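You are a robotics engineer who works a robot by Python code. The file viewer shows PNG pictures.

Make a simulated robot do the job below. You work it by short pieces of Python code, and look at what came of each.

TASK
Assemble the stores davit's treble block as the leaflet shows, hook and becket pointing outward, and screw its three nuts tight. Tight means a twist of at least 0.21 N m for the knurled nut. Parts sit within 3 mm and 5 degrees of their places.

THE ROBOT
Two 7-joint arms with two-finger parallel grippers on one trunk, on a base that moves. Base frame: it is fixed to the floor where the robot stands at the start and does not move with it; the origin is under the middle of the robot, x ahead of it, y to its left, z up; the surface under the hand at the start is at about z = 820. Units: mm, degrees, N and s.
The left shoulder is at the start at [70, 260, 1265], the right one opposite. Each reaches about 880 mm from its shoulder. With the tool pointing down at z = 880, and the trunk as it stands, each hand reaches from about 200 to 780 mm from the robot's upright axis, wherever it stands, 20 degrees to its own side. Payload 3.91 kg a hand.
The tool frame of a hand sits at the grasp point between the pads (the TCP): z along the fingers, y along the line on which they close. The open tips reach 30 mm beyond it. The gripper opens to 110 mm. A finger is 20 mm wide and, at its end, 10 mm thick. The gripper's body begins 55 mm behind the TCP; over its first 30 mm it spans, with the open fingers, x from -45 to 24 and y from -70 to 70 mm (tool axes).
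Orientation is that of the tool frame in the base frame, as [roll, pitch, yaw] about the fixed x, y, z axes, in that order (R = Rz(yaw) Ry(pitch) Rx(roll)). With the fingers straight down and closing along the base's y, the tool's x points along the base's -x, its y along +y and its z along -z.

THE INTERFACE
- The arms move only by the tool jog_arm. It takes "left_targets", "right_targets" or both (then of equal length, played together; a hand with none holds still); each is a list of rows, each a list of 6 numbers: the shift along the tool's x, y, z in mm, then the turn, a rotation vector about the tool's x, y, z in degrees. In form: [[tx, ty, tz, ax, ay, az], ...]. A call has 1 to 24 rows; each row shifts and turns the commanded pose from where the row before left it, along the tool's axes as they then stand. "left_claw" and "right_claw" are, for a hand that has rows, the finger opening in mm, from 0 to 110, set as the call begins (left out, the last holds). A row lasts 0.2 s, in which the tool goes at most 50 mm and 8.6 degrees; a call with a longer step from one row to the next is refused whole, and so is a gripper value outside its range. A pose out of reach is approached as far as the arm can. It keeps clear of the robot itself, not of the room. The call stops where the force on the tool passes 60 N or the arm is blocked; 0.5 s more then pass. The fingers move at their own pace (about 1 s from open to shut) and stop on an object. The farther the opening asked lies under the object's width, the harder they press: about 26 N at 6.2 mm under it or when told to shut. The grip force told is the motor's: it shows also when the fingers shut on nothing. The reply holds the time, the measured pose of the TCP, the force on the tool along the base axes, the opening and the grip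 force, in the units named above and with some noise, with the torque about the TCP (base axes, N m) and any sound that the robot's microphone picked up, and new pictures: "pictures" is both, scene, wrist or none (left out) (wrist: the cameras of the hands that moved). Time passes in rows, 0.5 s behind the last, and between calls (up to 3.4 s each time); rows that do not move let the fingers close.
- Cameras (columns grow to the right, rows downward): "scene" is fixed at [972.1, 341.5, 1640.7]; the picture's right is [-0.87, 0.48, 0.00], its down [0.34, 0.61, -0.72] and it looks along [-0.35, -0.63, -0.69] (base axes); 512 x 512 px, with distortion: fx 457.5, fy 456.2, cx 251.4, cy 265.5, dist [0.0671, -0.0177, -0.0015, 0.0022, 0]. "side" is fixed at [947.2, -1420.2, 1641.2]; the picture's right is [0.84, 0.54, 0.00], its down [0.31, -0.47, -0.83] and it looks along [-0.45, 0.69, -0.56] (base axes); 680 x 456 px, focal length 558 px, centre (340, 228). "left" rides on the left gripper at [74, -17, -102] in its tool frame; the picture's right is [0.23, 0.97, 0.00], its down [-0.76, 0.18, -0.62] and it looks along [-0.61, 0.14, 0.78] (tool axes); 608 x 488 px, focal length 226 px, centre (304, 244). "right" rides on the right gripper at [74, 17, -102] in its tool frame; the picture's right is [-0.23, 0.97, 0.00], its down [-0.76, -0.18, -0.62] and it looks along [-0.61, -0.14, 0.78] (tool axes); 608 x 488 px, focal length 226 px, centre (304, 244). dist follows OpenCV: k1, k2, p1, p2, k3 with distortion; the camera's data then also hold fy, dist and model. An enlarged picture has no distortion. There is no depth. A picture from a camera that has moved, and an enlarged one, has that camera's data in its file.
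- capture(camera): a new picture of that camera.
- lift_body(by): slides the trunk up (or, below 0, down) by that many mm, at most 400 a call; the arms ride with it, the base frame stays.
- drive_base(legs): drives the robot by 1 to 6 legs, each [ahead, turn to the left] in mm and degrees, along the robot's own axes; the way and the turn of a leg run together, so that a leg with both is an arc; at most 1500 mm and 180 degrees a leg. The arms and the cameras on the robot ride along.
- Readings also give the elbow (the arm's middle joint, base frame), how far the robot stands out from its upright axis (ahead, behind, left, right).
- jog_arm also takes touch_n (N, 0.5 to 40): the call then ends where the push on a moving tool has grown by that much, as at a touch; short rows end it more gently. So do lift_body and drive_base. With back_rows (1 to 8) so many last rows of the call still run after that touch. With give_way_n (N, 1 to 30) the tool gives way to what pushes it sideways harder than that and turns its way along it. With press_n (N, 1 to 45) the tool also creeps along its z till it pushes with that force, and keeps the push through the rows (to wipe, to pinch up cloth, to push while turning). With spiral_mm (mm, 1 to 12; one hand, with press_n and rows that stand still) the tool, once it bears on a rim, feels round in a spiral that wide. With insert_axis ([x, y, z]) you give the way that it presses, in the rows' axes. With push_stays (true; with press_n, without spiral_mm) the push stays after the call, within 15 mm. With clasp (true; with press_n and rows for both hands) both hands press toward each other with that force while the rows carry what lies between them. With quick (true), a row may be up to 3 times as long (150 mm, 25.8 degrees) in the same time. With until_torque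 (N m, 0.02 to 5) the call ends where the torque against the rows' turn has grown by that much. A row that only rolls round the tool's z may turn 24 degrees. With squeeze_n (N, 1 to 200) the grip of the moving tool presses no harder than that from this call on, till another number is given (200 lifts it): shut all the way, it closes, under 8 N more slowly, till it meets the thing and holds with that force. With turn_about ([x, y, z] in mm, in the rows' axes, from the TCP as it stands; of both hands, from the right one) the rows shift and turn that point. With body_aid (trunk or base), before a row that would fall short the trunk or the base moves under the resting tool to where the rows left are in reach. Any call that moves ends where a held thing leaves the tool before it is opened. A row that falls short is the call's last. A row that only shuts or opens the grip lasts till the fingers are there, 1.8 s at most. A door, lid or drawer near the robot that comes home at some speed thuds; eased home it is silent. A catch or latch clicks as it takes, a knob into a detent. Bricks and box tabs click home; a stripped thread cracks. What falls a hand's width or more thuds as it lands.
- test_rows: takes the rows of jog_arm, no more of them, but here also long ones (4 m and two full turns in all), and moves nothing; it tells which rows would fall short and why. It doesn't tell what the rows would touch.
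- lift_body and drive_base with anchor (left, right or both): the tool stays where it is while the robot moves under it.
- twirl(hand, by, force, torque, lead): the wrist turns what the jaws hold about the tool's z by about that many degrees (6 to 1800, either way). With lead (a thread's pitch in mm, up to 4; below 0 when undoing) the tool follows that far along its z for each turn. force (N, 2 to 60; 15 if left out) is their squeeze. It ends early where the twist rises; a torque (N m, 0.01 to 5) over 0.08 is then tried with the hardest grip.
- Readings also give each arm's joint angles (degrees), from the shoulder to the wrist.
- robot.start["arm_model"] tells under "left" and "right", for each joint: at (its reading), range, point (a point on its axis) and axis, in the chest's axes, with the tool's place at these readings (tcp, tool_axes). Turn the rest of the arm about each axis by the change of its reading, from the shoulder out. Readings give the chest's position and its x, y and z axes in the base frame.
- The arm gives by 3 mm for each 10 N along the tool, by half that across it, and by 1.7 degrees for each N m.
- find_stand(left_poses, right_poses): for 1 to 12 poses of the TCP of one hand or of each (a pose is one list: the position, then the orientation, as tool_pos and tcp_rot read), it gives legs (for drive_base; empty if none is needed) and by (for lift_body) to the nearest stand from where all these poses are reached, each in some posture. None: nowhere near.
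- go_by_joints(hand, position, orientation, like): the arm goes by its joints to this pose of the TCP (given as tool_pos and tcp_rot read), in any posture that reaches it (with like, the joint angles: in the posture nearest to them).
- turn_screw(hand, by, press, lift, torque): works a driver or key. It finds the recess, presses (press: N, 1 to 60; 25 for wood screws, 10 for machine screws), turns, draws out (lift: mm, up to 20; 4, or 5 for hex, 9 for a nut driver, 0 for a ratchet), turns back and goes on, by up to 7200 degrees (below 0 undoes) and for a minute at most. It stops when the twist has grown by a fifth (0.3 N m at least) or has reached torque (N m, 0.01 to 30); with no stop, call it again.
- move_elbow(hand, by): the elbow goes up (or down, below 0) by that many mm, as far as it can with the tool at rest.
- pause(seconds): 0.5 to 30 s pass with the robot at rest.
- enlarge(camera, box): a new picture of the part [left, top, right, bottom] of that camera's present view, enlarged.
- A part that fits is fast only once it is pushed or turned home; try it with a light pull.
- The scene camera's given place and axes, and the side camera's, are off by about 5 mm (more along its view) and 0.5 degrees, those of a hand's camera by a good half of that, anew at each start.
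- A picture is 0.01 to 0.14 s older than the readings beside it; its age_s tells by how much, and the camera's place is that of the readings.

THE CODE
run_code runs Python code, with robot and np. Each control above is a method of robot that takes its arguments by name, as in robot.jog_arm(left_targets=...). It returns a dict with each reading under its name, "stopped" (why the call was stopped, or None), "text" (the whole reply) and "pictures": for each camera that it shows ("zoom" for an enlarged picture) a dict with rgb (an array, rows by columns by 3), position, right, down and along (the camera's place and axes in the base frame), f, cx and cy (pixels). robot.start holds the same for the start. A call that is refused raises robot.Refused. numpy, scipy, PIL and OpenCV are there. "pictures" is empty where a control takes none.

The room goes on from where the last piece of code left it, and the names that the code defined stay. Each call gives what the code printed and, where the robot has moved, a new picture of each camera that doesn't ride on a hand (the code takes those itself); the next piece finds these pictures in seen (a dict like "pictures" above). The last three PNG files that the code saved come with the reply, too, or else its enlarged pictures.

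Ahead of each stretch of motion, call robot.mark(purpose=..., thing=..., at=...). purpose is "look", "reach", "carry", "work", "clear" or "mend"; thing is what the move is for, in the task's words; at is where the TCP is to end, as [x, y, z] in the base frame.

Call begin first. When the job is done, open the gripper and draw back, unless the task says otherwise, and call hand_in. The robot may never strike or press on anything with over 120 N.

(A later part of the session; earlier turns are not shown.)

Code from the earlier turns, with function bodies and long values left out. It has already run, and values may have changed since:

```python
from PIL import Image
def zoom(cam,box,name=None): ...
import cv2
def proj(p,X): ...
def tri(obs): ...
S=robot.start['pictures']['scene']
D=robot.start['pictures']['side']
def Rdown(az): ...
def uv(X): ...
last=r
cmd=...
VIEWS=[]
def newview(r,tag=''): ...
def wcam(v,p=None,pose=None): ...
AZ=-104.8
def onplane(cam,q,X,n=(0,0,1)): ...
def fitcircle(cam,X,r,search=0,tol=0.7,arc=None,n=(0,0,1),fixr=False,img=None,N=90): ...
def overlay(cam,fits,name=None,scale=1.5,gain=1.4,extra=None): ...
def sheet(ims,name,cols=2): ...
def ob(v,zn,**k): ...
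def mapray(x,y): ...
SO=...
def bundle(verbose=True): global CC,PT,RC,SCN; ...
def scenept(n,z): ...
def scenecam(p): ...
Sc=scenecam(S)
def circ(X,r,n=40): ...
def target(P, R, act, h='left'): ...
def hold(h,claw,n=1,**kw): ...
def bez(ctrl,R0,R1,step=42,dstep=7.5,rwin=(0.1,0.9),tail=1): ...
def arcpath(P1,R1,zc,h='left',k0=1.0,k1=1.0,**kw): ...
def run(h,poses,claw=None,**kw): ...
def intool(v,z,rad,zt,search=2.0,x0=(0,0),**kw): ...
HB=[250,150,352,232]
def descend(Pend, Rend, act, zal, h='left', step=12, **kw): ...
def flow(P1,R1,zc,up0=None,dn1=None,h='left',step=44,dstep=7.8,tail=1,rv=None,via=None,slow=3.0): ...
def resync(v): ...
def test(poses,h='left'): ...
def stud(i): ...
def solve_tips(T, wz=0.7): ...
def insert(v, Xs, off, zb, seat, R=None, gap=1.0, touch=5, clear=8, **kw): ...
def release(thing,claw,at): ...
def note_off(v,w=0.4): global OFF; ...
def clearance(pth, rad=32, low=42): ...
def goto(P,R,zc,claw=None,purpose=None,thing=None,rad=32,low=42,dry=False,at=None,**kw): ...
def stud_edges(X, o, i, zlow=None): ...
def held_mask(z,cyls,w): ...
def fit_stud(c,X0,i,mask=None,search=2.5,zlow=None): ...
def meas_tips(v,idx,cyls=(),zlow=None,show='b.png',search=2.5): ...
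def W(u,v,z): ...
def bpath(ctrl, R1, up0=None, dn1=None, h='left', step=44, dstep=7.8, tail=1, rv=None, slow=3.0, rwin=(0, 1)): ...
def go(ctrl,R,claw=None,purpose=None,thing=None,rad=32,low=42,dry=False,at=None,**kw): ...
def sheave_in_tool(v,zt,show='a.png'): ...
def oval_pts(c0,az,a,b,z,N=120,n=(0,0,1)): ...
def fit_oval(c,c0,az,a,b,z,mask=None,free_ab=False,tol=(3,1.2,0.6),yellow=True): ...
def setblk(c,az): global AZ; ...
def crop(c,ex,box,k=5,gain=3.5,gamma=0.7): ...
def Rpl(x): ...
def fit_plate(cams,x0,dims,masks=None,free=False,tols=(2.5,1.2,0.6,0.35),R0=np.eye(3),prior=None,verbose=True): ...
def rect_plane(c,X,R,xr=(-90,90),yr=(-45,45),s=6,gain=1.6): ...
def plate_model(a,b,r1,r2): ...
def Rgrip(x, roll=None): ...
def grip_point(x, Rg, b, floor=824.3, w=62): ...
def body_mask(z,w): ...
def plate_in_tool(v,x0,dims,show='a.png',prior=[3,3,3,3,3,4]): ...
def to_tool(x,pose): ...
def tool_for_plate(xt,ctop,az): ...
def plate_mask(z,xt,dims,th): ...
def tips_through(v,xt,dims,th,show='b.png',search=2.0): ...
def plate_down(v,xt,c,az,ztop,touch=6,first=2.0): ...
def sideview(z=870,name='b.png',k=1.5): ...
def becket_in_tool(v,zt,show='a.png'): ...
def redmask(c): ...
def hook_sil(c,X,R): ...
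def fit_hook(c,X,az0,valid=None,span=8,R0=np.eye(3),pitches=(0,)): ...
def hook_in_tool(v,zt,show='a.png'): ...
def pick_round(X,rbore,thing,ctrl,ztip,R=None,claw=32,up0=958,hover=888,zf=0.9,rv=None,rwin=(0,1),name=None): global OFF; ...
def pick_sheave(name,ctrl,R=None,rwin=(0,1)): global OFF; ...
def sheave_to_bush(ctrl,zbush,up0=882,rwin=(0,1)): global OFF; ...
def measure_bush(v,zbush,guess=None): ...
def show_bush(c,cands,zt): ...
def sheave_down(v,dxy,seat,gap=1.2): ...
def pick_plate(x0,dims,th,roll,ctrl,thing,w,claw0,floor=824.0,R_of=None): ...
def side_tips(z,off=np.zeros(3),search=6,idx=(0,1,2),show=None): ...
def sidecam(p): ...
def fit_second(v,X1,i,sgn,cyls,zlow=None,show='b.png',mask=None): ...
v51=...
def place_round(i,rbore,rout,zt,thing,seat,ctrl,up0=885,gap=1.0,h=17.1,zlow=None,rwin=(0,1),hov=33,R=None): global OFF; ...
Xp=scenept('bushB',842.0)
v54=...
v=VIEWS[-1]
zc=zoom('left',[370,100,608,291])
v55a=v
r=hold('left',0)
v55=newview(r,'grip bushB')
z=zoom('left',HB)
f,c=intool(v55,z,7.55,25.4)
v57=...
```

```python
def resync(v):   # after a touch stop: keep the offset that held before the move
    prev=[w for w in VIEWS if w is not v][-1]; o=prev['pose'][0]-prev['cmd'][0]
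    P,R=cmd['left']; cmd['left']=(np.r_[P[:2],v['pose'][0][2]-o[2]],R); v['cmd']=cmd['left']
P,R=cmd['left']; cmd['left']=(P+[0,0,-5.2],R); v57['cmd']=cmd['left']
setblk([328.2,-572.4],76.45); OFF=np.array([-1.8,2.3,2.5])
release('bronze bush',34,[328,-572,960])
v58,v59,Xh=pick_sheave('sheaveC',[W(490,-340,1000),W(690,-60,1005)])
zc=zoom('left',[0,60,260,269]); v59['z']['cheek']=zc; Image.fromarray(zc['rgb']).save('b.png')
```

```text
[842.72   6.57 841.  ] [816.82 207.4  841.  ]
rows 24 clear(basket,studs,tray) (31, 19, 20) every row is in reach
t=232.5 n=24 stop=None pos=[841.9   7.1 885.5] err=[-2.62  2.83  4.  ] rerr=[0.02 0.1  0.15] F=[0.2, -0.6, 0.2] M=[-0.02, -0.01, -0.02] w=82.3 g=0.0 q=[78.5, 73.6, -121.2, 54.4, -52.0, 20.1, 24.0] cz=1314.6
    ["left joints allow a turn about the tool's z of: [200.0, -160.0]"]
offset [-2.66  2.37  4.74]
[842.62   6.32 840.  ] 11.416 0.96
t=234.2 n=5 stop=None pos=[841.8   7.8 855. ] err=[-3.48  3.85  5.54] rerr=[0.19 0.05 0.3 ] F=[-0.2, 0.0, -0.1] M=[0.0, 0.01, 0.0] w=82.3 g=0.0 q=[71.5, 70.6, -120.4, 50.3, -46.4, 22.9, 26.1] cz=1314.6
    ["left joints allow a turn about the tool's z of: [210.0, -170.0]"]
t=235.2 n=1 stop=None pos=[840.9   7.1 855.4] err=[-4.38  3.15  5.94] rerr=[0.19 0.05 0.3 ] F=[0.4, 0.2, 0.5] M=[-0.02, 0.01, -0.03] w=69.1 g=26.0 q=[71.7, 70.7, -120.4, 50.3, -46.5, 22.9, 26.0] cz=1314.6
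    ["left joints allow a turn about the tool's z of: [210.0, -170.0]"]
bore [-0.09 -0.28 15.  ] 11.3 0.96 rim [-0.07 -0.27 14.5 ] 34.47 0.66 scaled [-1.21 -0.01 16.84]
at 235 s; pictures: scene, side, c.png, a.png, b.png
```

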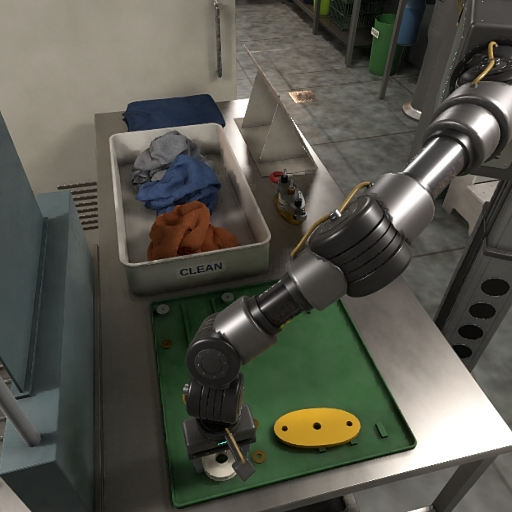

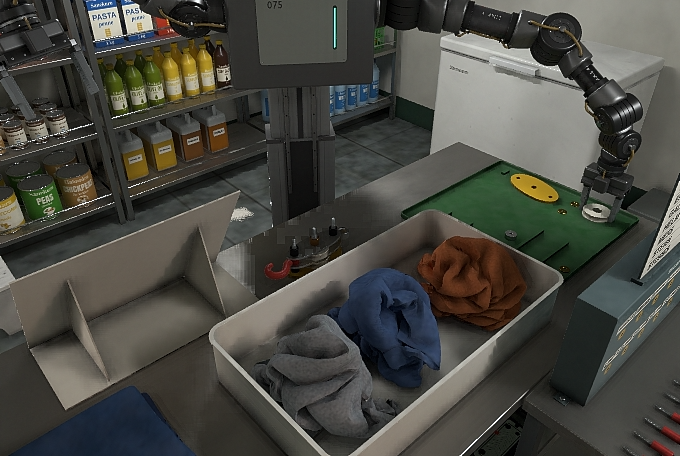

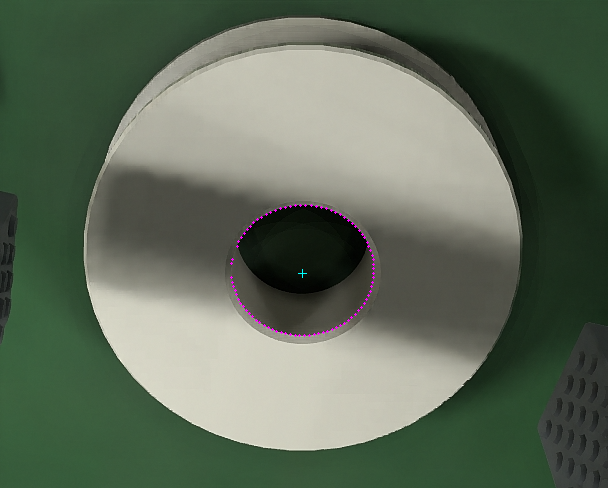

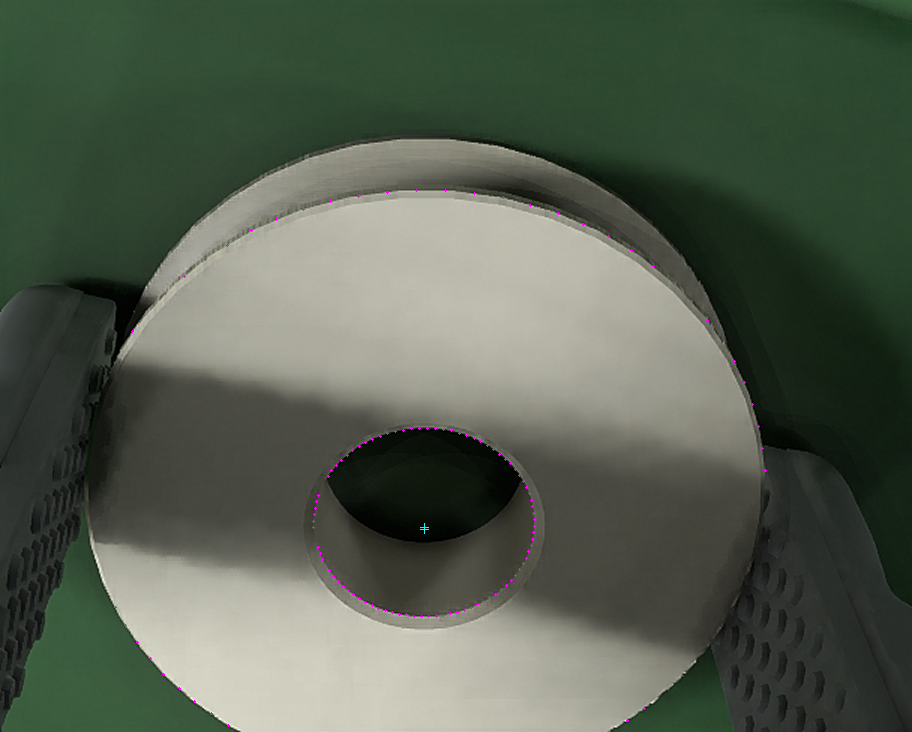

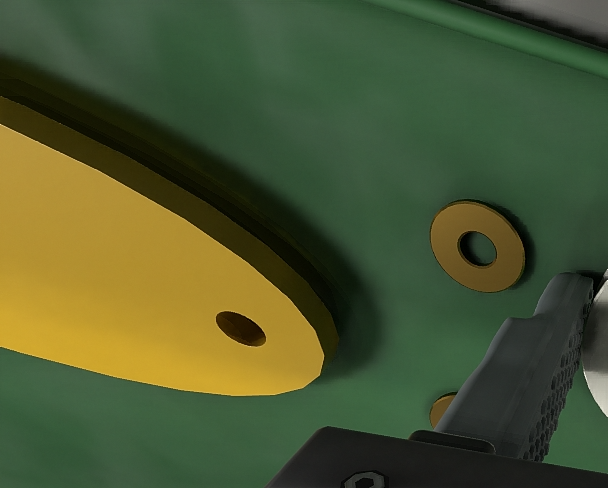

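```python
ZB=31.9; zbush=891.8
OFF=np.array([-0.2,-0.3,-0.5]); R=Rdown(AZ)
Pe=np.r_[stud(1)[:2]-(R@np.r_[Xh[:2],0])[:2],zbush+5+ZB]
r=go([[842,7,955],W(690,-60,1010),W(490,-340,1003),Pe],R,up0=882,dn1=974,low=33,rad=40,purpose='carry',thing='sheave',at=[*stud(1)[:2],907],slow=5)
v60=newview(r,'over bush3'); print('offset',v60['pose'][0]-cmd['left'][0])
Xh2=sheave_in_tool(v60,16.8,'c.png')
c,fh,st=measure_bush(v60,zbush); show_bush(c,[st[:2],st[:2]+[0.45,-0.3]],st[2])
```

```text
rows 27 clear(basket,studs,tray) (35, 30, 23) every row is in reach
t=240.4 n=24 stop=None pos=[ 329.6 -571.4  946.2] err=[ 0.91 -0.47  1.13] rerr=[ 0.15 -0.24  0.25] F=[0.3, -0.6, -0.9] M=[-0.01, 0.01, 0.0] w=69.0 g=26.3 q=[91.9, -4.8, -113.8, 92.8, -66.2, 0.8, 132.6] cz=1308.5
    ["left joints allow a turn about the tool's z of: [320.0, -40.0]"]
t=241.2 n=3 stop=None pos=[ 329.4 -572.4  930.4] err=[ 0.71 -1.47  1.2 ] rerr=[ 0.15 -0.24  0.25] F=[-0.2, 0.1, -0.7] M=[0.01, 0.01, 0.01] w=69.0 g=26.2 q=[90.1, -5.0, -114.8, 91.4, -65.4, -0.5, 131.5] cz=1308.5
    ["left joints allow a turn about the tool's z of: [320.0, -40.0]"]
offset [ 0.67 -2.06  1.76]
bore [-1.25 -0.03 16.8 ] 11.47 1.0 rim [-0.91 -0.27 16.3 ] 35.0 0.58 scaled [-1.24 -0.03 16.79]
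bore [-0.11 -0.12 14.9 ]
tip 0 [ 341.76 -514.17  917.  ] score 7.12 seen 1.0 d [-0.5 -0.1  0. ]
stud axis in tool at bush top [-0.04 -1.85 39.15]
shaft y -2.15
at 241 s; pictures: scene, side, c.png, b.png, a.png
```

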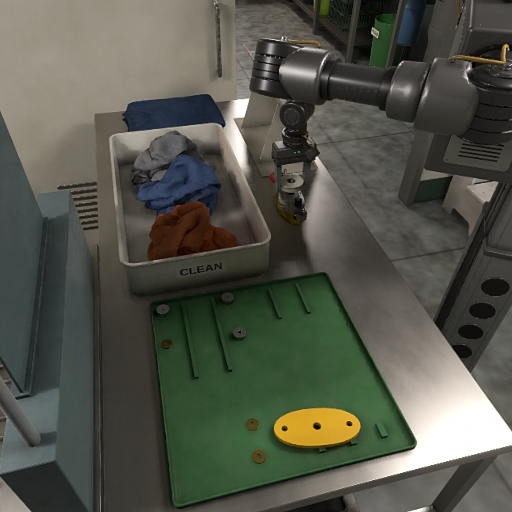

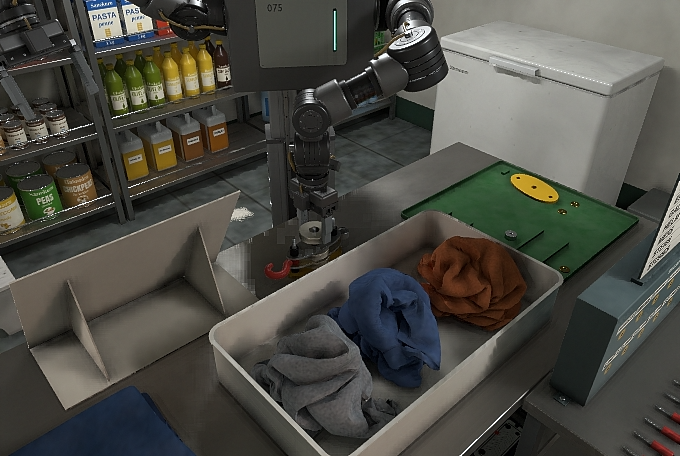

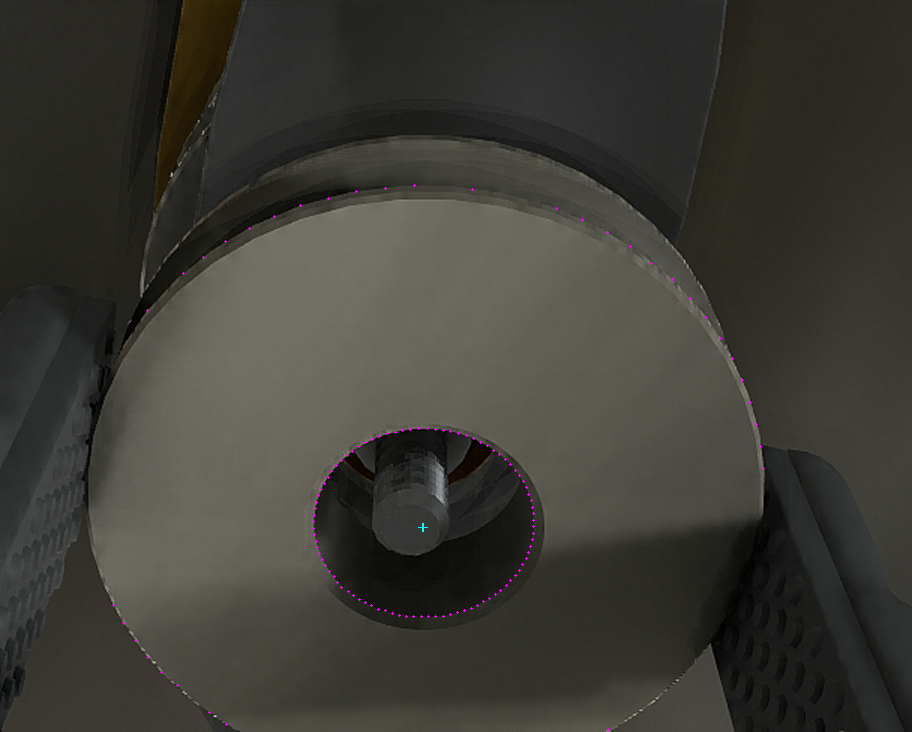

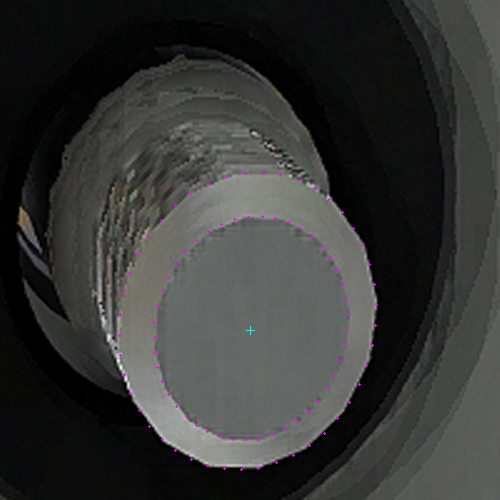

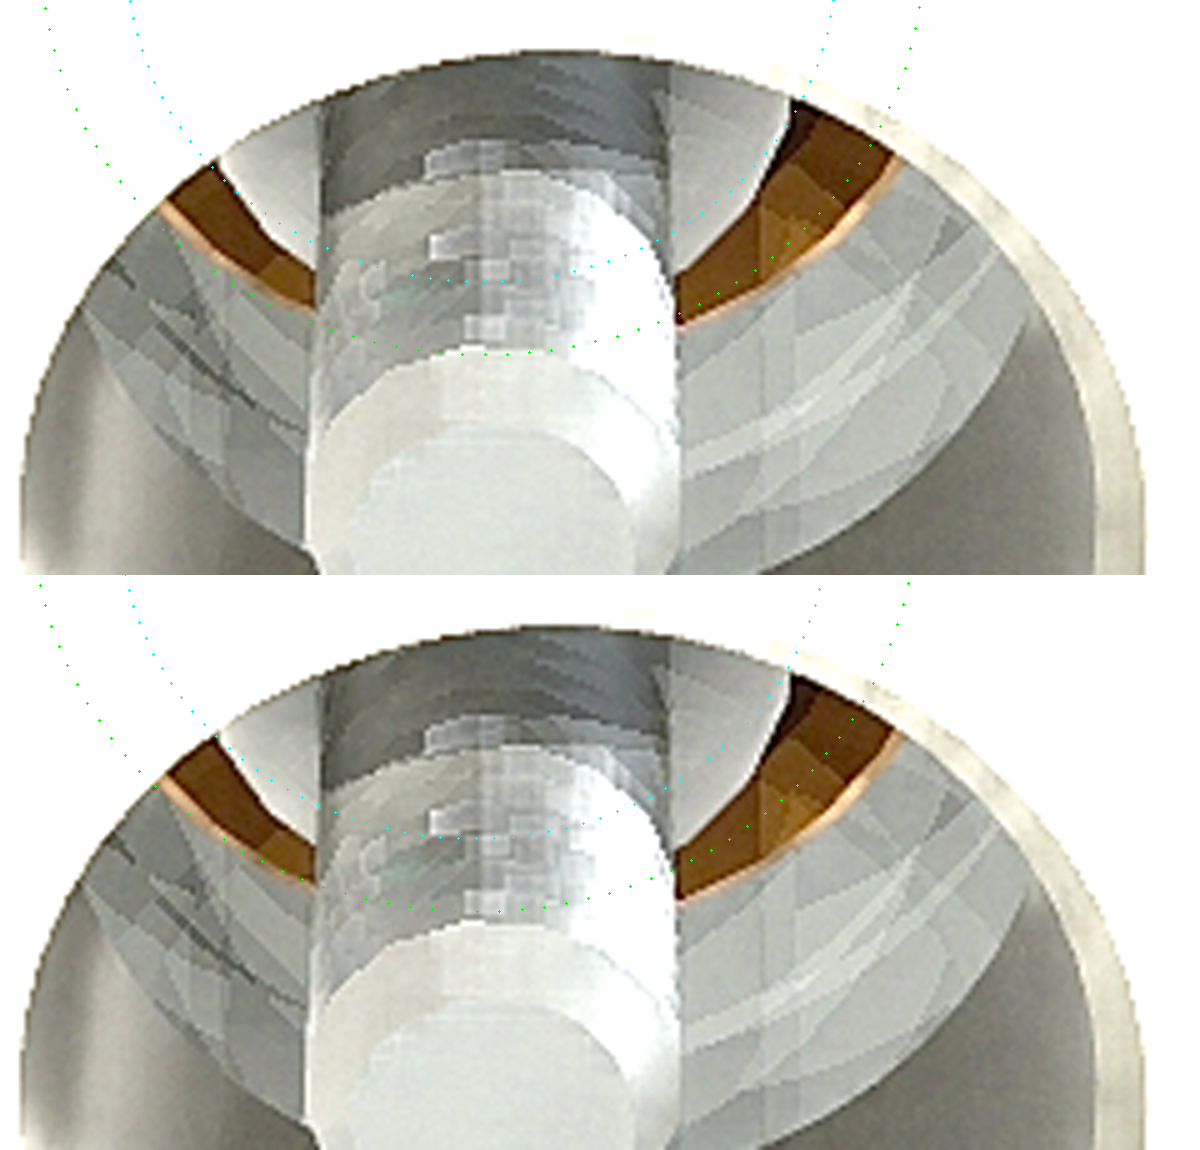

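```python
v61=sheave_down(v60,[1.4,-1.62],873.8+1.9,gap=1.5); _=sideview()
q=proj(Sc,scenept('y_c',840)); zs2=zoom('scene',[q[0]-55,q[1]-55,q[0]+55,q[1]+55]); cy_=scenecam(zs2)
q=proj(sidecam(D),scenept('y_c',840)); zs3=zoom('side',[q[0]-57,q[1]-38,q[0]+57,q[1]+38])
cw=wcam(v59,v59['z']['cheek'])
print(tri([(cw,241,328),(Sc,*proj(S,SO['y_f']))]))
sheet([cv2.resize(zs2['rgb'],(600,600)),cv2.resize(zs3['rgb'][:,110:566],(600,600))],'c.png')
```

```text
t=242.9 n=5 stop=None pos=[ 328.6 -570.6  907.1] err=[ 1.15 -1.41  1.66] rerr=[ 0.15 -0.24  0.25] F=[0.9, -0.4, 0.9] M=[-0.07, 0.0, 0.04] w=69.0 g=25.7 q=[87.4, -5.5, -116.3, 89.2, -64.2, -2.3, 130.1] cz=1308.6
    ["left joints allow a turn about the tool's z of: [320.0, -50.0]"]
underside 877.8508545657876 seat 875.6999999999999
(array([715.67,  15.12, 835.68]), [np.float64(0.41928994277133147), np.float64(0.41928994277118725)])
at 243 s; pictures: scene, side, a.png, b.png, c.png
```

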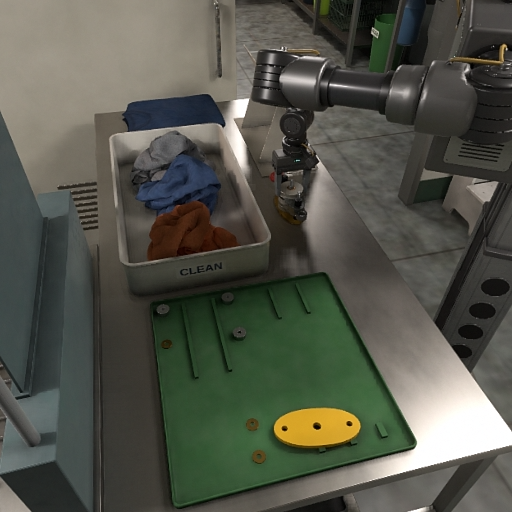

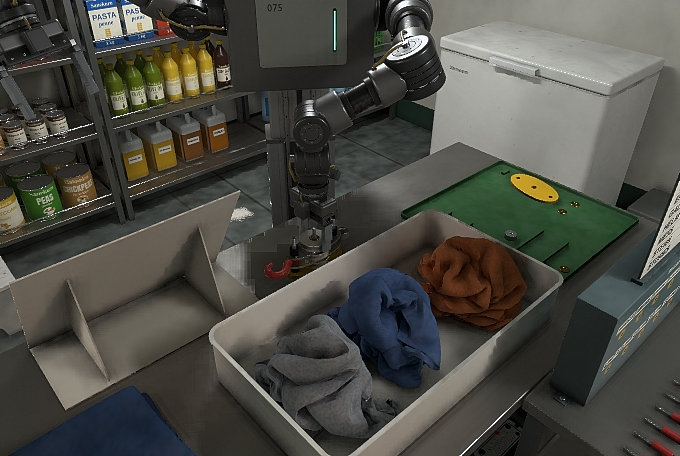

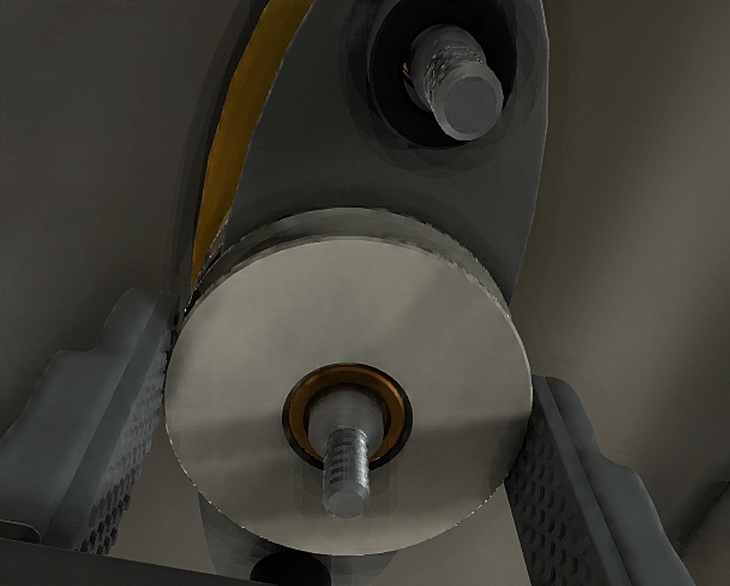

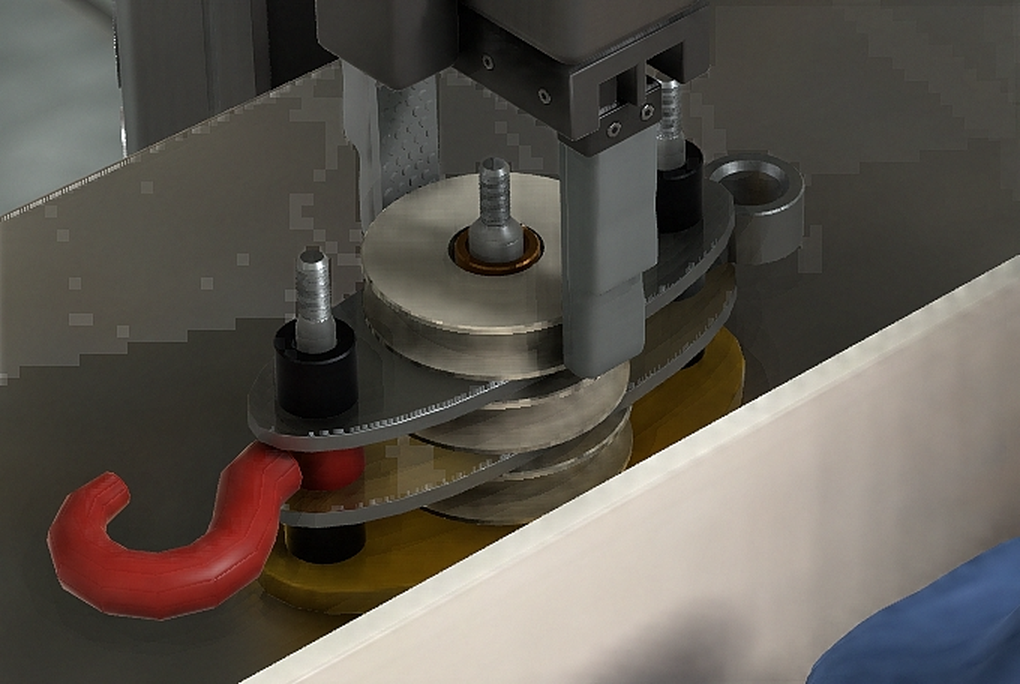

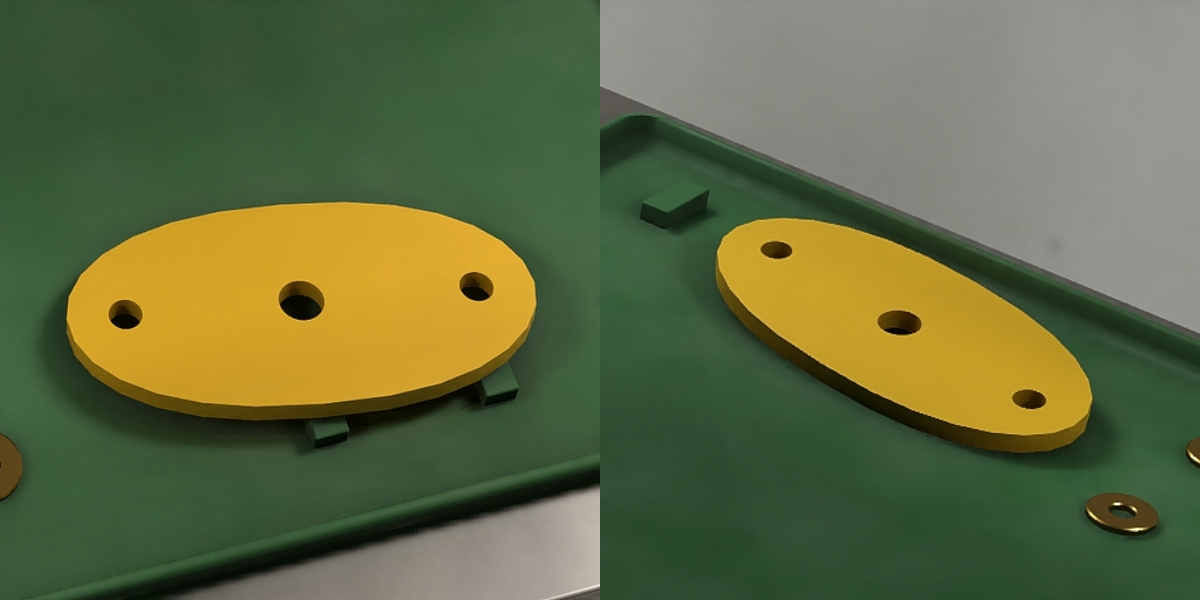

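```python
import inspect
r=release('sheave',79,[328,-572,960]); v63=newview(r,'released sheave 3'); print(v63['pose'],v63['w'])
z=zoom('left',[200,70,420,247]); v63['z']['a']=z; overlay(wcam(v63,z),[],'a.png',1,1.5)
sideview()
```

```text
(array([ 328.68, -570.63,  906.33]), array([[ 0.22,  0.98,  0.  ],
       [ 0.98, -0.22,  0.  ],
       [ 0.  ,  0.  , -1.  ]])) 78.9
at 244 s; pictures: scene, side, a.png, b.png
```

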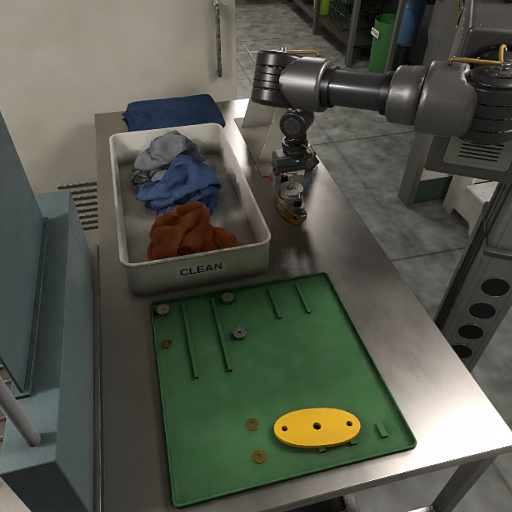

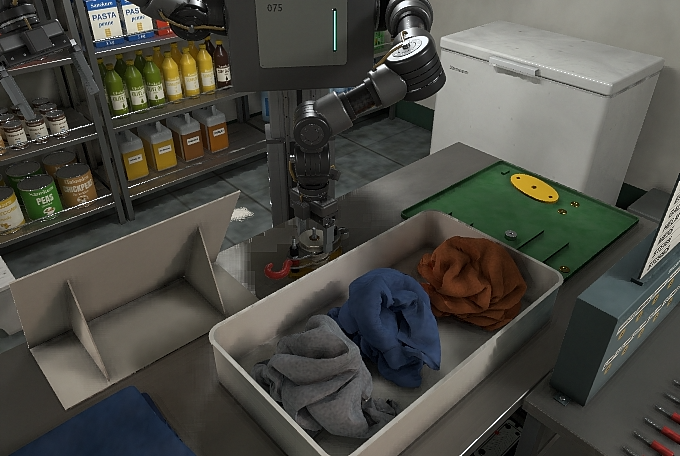

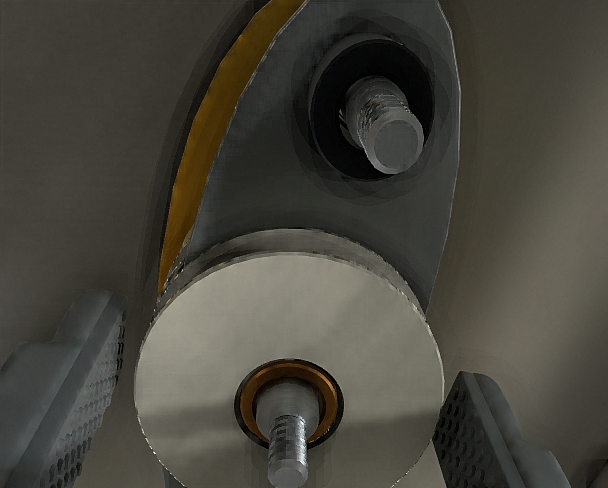

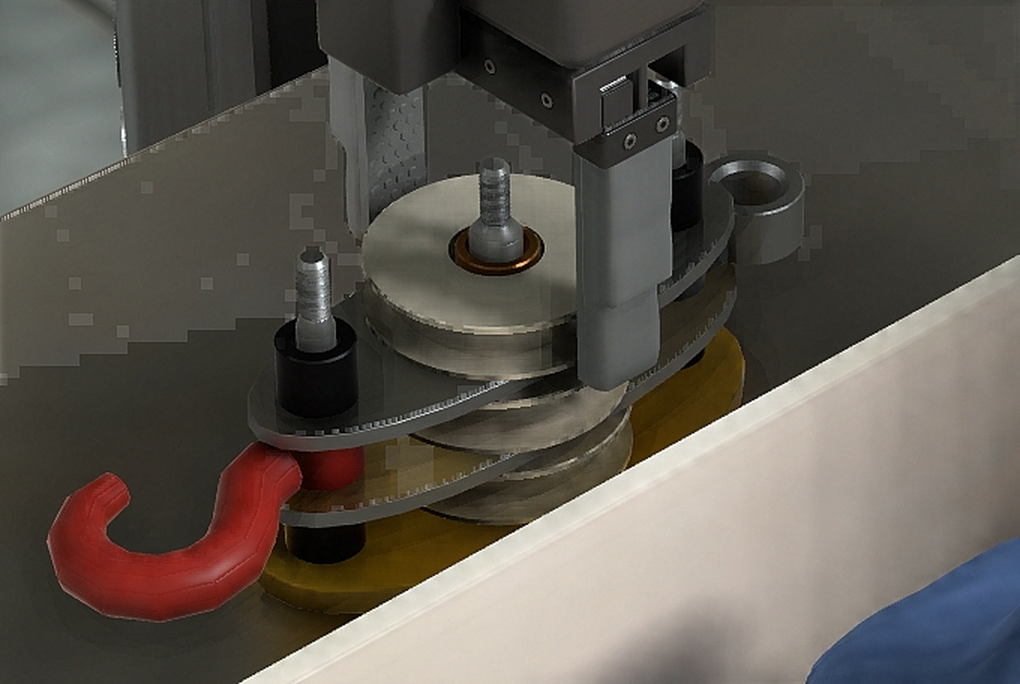

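```python
yc=scenept('y_c',838); yn=scenept('y_n',838); yf=scenept('y_f',838); print(yc,yn,yf,uv(yc),uv(yn),uv(yf),np.linalg.norm(yn-yf))
zs2=zoom('scene',[262,372,372,482]); cy_=scenecam(zs2)
q=proj(D,yc); zs3=zoom('side',[q[0]-57,q[1]-38,q[0]+57,q[1]+38]); cs_=sidecam(zs3)
cw=wcam(v59,v59['z']['cheek'])
Image.fromarray(zs2['rgb']).resize((900,900),Image.LANCZOS).save('a.png'); Image.fromarray(zs3['rgb']).resize((1020,684),Image.LANCZOS).save('b.png')
sheet([overlay(cw,[],None,1,1.3),overlay(wcam(v51,v51['z']['cheek']),[],None,1,1.3),overlay(wcam(v55a,v55a['z']['cheek']),[],None,1,1.3)],'c.png')
print(cw['position'],uv(cw['position']))
```

```text
[662.27  40.58 838.  ] [606.59  65.32 838.  ] [716.89  15.64 838.  ] [633.47 197.38 838.  ] [573.5  208.13 838.  ] [692.47 186.19 838.  ] 120.97454293886615
[840.88  82.87 961.95] [796.84 281.05 961.95]
at 244 s; pictures: a.png, b.png, c.png
```

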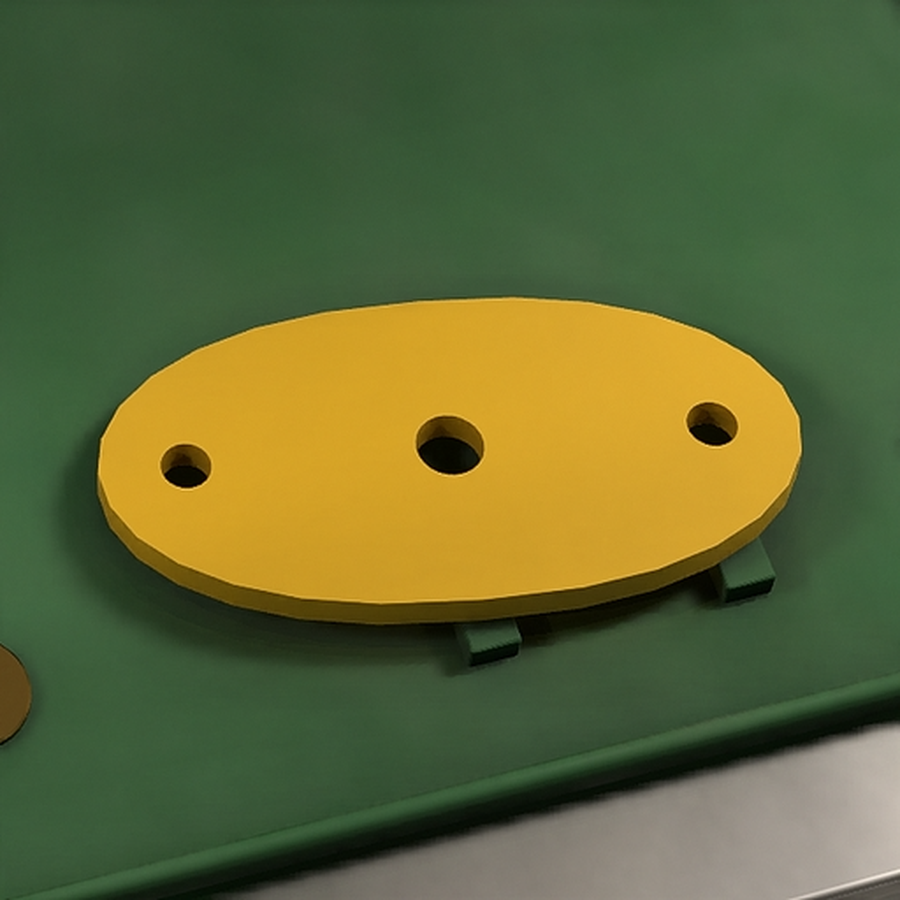

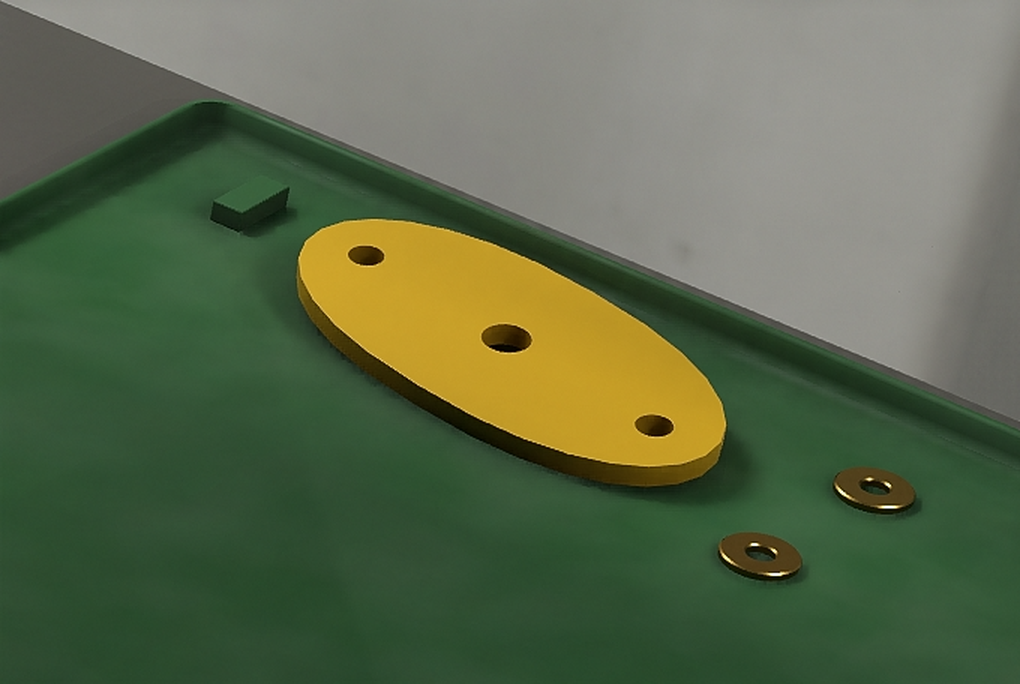

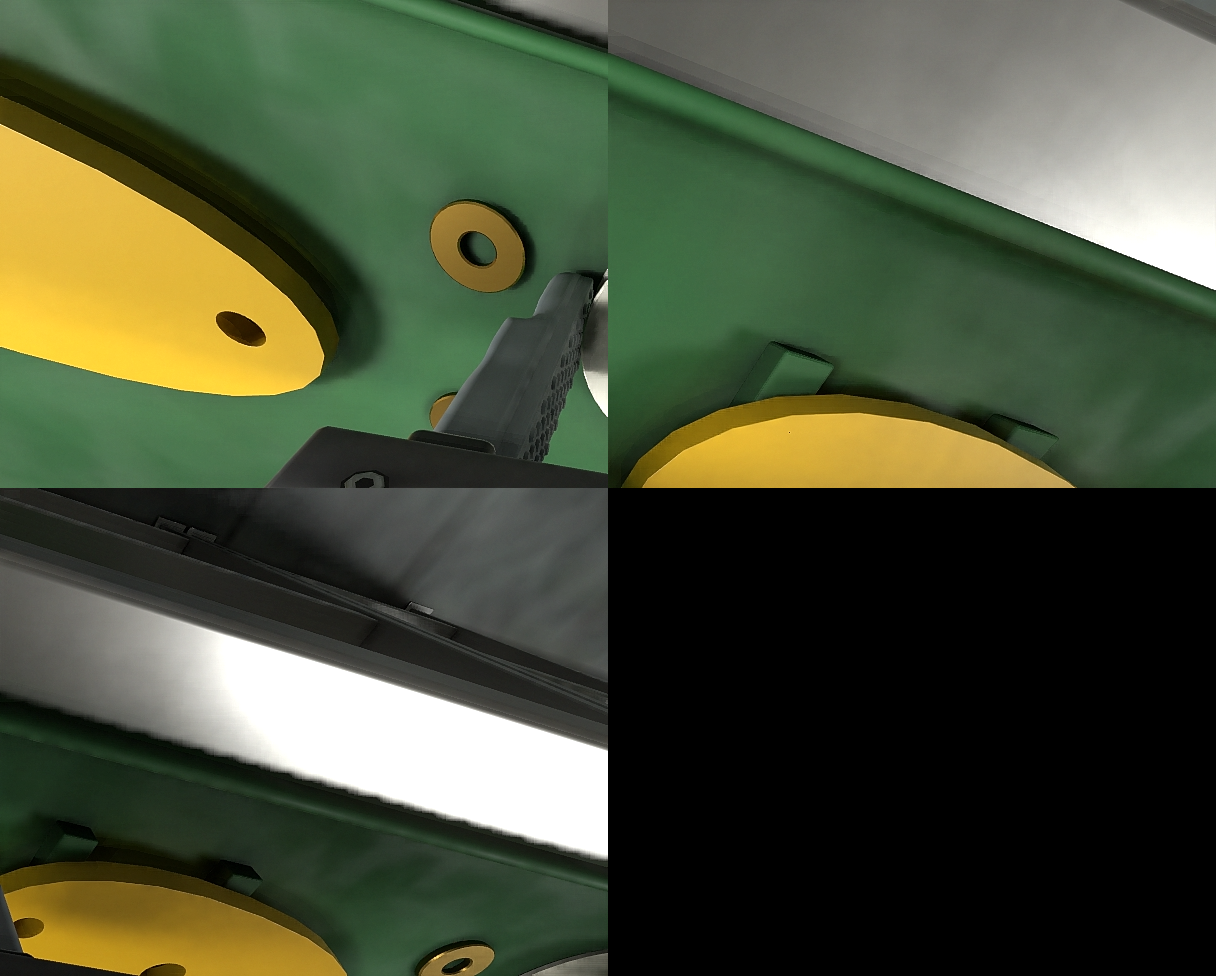

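```python
YD=np.array([80.05,38.4,5.73,7.84])
x0=np.r_[yc[:2],838,-24.2,2,8]
xy1,ff,PP=fit_plate([cy_],x0,YD,tols=(5,3,1.5,0.7,0.35),free=False,prior=[10,10,10,5,10,10])
xy2,ff2,PP=fit_plate([cy_,cs_,cw],xy1[:6],YD,tols=(4,3,1.5,0.7),free=True)
ims=[overlay(c,[f],None,1,1.2) for c,f in zip([cy_,cs_,cw],ff2)]
ims=[cv2.resize(i,(608,488)) for i in ims]; sheet(ims,'a.png')
xy3,ff3,PP=fit_plate([cy_,cs_],xy2[:6],YD,tols=(2,1.5,0.7,0.4),free=True)
xy4,ff4,PP=fit_plate([cy_,cw],xy2[:6],YD,tols=(2,1.5,0.7,0.4),free=True)
for x in (xy1,xy2,xy3,xy4):
    P,T,K=plate_model(*(x[6:] if x is not xy1 else YD)); Pw=x[:3]+P@Rpl(x).T-Rpl(x)[:,2]*8; print('lowest underside',Pw[:,2].min(),'highest',Pw[:,2].max())
```

```text
plate [662.41  41.   839.4  -24.75   1.21   6.87] dims  inl [240] of [240]
plate [662.15  40.8  838.74 -25.15   2.26   9.34] dims [79.72 39.67  5.7   7.67] inl [240, 41, 89] of [240, 57, 94]
plate [662.3   40.74 838.93 -25.42   2.42   8.81] dims [79.8  39.35  5.67  7.66] inl [240, 46] of [240, 65]
plate [661.54  40.31 837.38 -24.6    1.2    8.51] dims [80.07 39.29  5.67  7.65] inl [240, 95] of [240, 95]
lowest underside 826.4978058824189 highest 836.4245125097276
lowest underside 823.5287554449635 highest 838.1768142745523
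lowest underside 823.9655029650731 highest 838.1059735799839
lowest underside 823.3443908861783 highest 835.6045328555753
at 244 s; pictures: a.png
```

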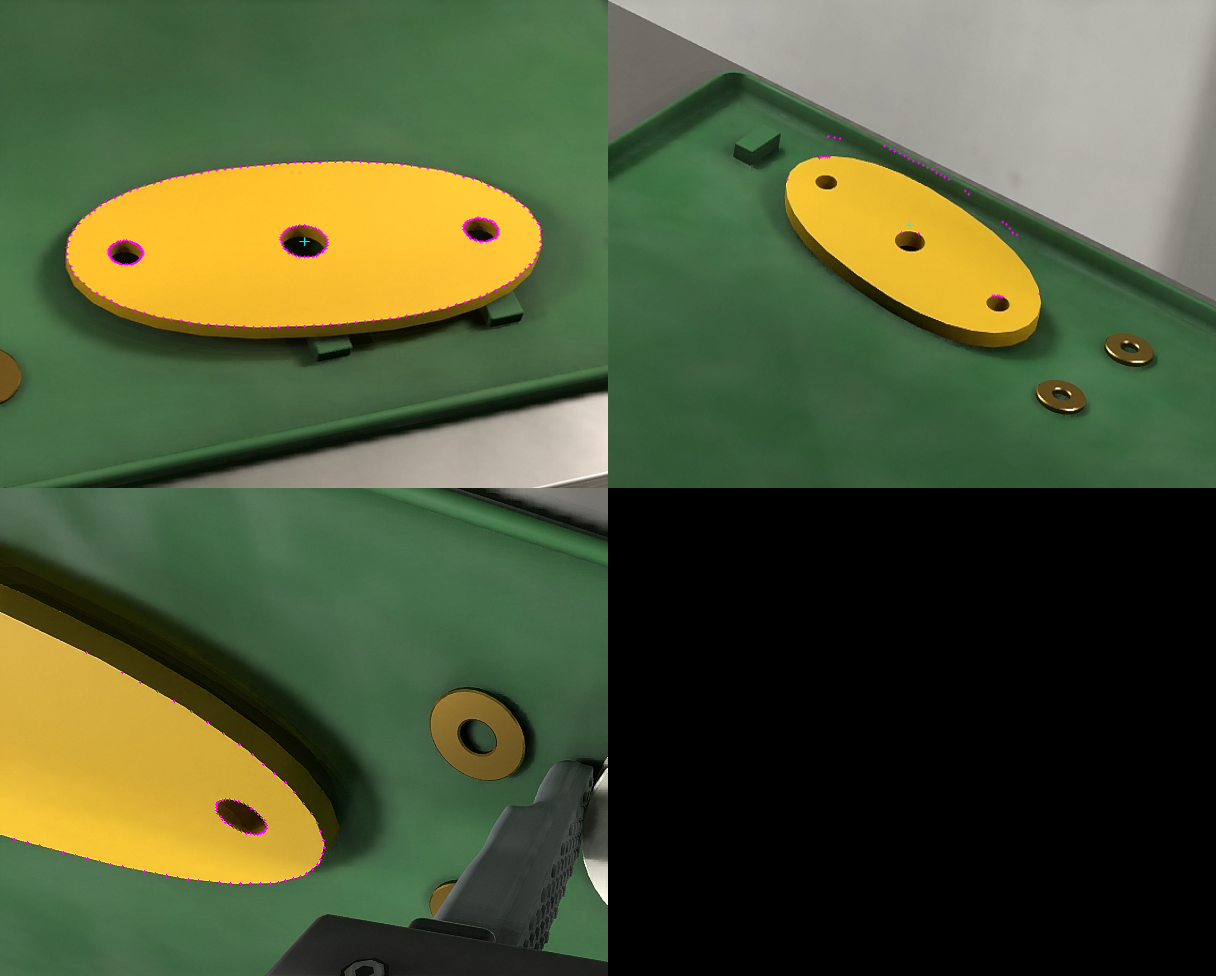

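```python
YD=np.array([80.05,39.3,5.68,7.68]); xY=xy4[:6].copy()
Rg=Rgrip(xY,7.5); G=grip_point(xY,Rg,YD[1],floor=823.6,w=86); hv=G-Rg[:,2]*28; print(G,uv(G),hv)
OFF=np.array([-2,2.5,3.5])
ctrl=[W(490,-340,1000),W(630,-150,1000),W(665,60,985)]
pth=go(ctrl+[hv-Rg[:,2]*55,hv],Rg,up0=958,low=33,rad=50,dry=True)
print([ (np.round(uv(p[0]))) .tolist() for p in pth[::2]])
print(last['left_joint angles'])
```

```text
[660.73  37.38 860.46] [632.74 193.91 860.46] [659.74  33.81 888.22]
rows 23 clear(basket,studs,tray) (29, 7, 23) every row is in reach
[[454.0, -475.0, 905.0], [454.0, -475.0, 947.0], [474.0, -416.0, 985.0], [509.0, -337.0, 993.0], [553.0, -262.0, 996.0], [597.0, -187.0, 995.0], [631.0, -107.0, 992.0], [650.0, -23.0, 985.0], [653.0, 63.0, 972.0], [644.0, 142.0, 945.0], [636.0, 182.0, 907.0], [635.0, 188.0, 885.0]]
[87.2, -5.4, -116.2, 89.2, -64.2, -2.6, 130.5]
at 244 s; pictures: scene, side
```

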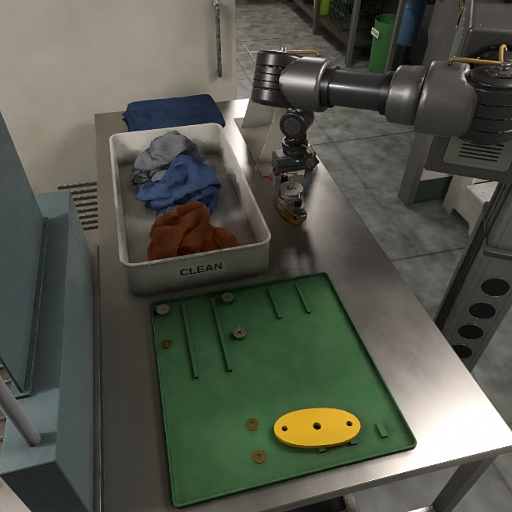

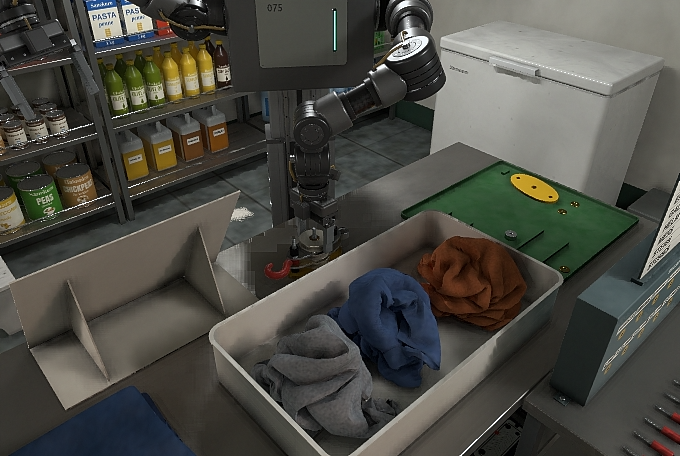

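```python
v64,v65,xtY,r=pick_plate(xY,YD,8,7.5,ctrl,'top cheek',w=86,claw0=90,floor=823.6)
print(xtY)
```

```text
rows 23 clear(basket,studs,tray) (29, 7, 23) every row is in reach
t=248.4 n=23 stop=None pos=[658.1  33.7 889.9] err=[-3.64  2.39  5.18] rerr=[ 0.14 -0.17  0.3 ] F=[0.3, 0.5, -0.5] M=[0.02, 0.0, -0.02] w=90.3 g=0.1 q=[97.8, 97.8, -133.2, 106.6, -60.9, -16.7, -58.7] cz=1313.1
    ["left joints allow a turn about the tool's z of: [110.0, -230.0]"]
offset [-3.59  2.01  6.3 ]
plate [661.97  41.24 837.16 -24.77   1.81   8.71] dims  inl [164, 157] of [167, 157]
t=250.5 n=6 stop=stopped in row 6 (left hand): the force on the tool changed by as much as was asked; the commanded pose now lies on the row's line, as far along as the tool got pos=[661.3  37.  861.5] err=[-3.7   0.62  8.89] rerr=[ 0.18 -0.55  0.81] F=[0.4, 0.6, 0.6] M=[0.0, 0.01, -0.01] w=85.8 g=0.1 q=[94.2, 92.8, -139.9, 102.0, -50.1, -14.5, -59.2] cz=1316.5
    ["left joints allow a turn about the tool's z of: [110.0, -230.0]", "stopped in row 6 (left hand): the force on the tool changed by as much as was asked; the commanded pose now lies on the row's line, as far along as the tool got"]
[660.73  36.68 862.15] [661.37  38.19 860.4 ]
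plate [-0.77 -0.53 24.98 -0.27 -0.08  1.71] dims  inl [149, 78] of [149, 93]
[-0.77 -0.53 24.98 -0.27 -0.08  1.71]
at 250 s; pictures: scene, side, c.png, a.png
```

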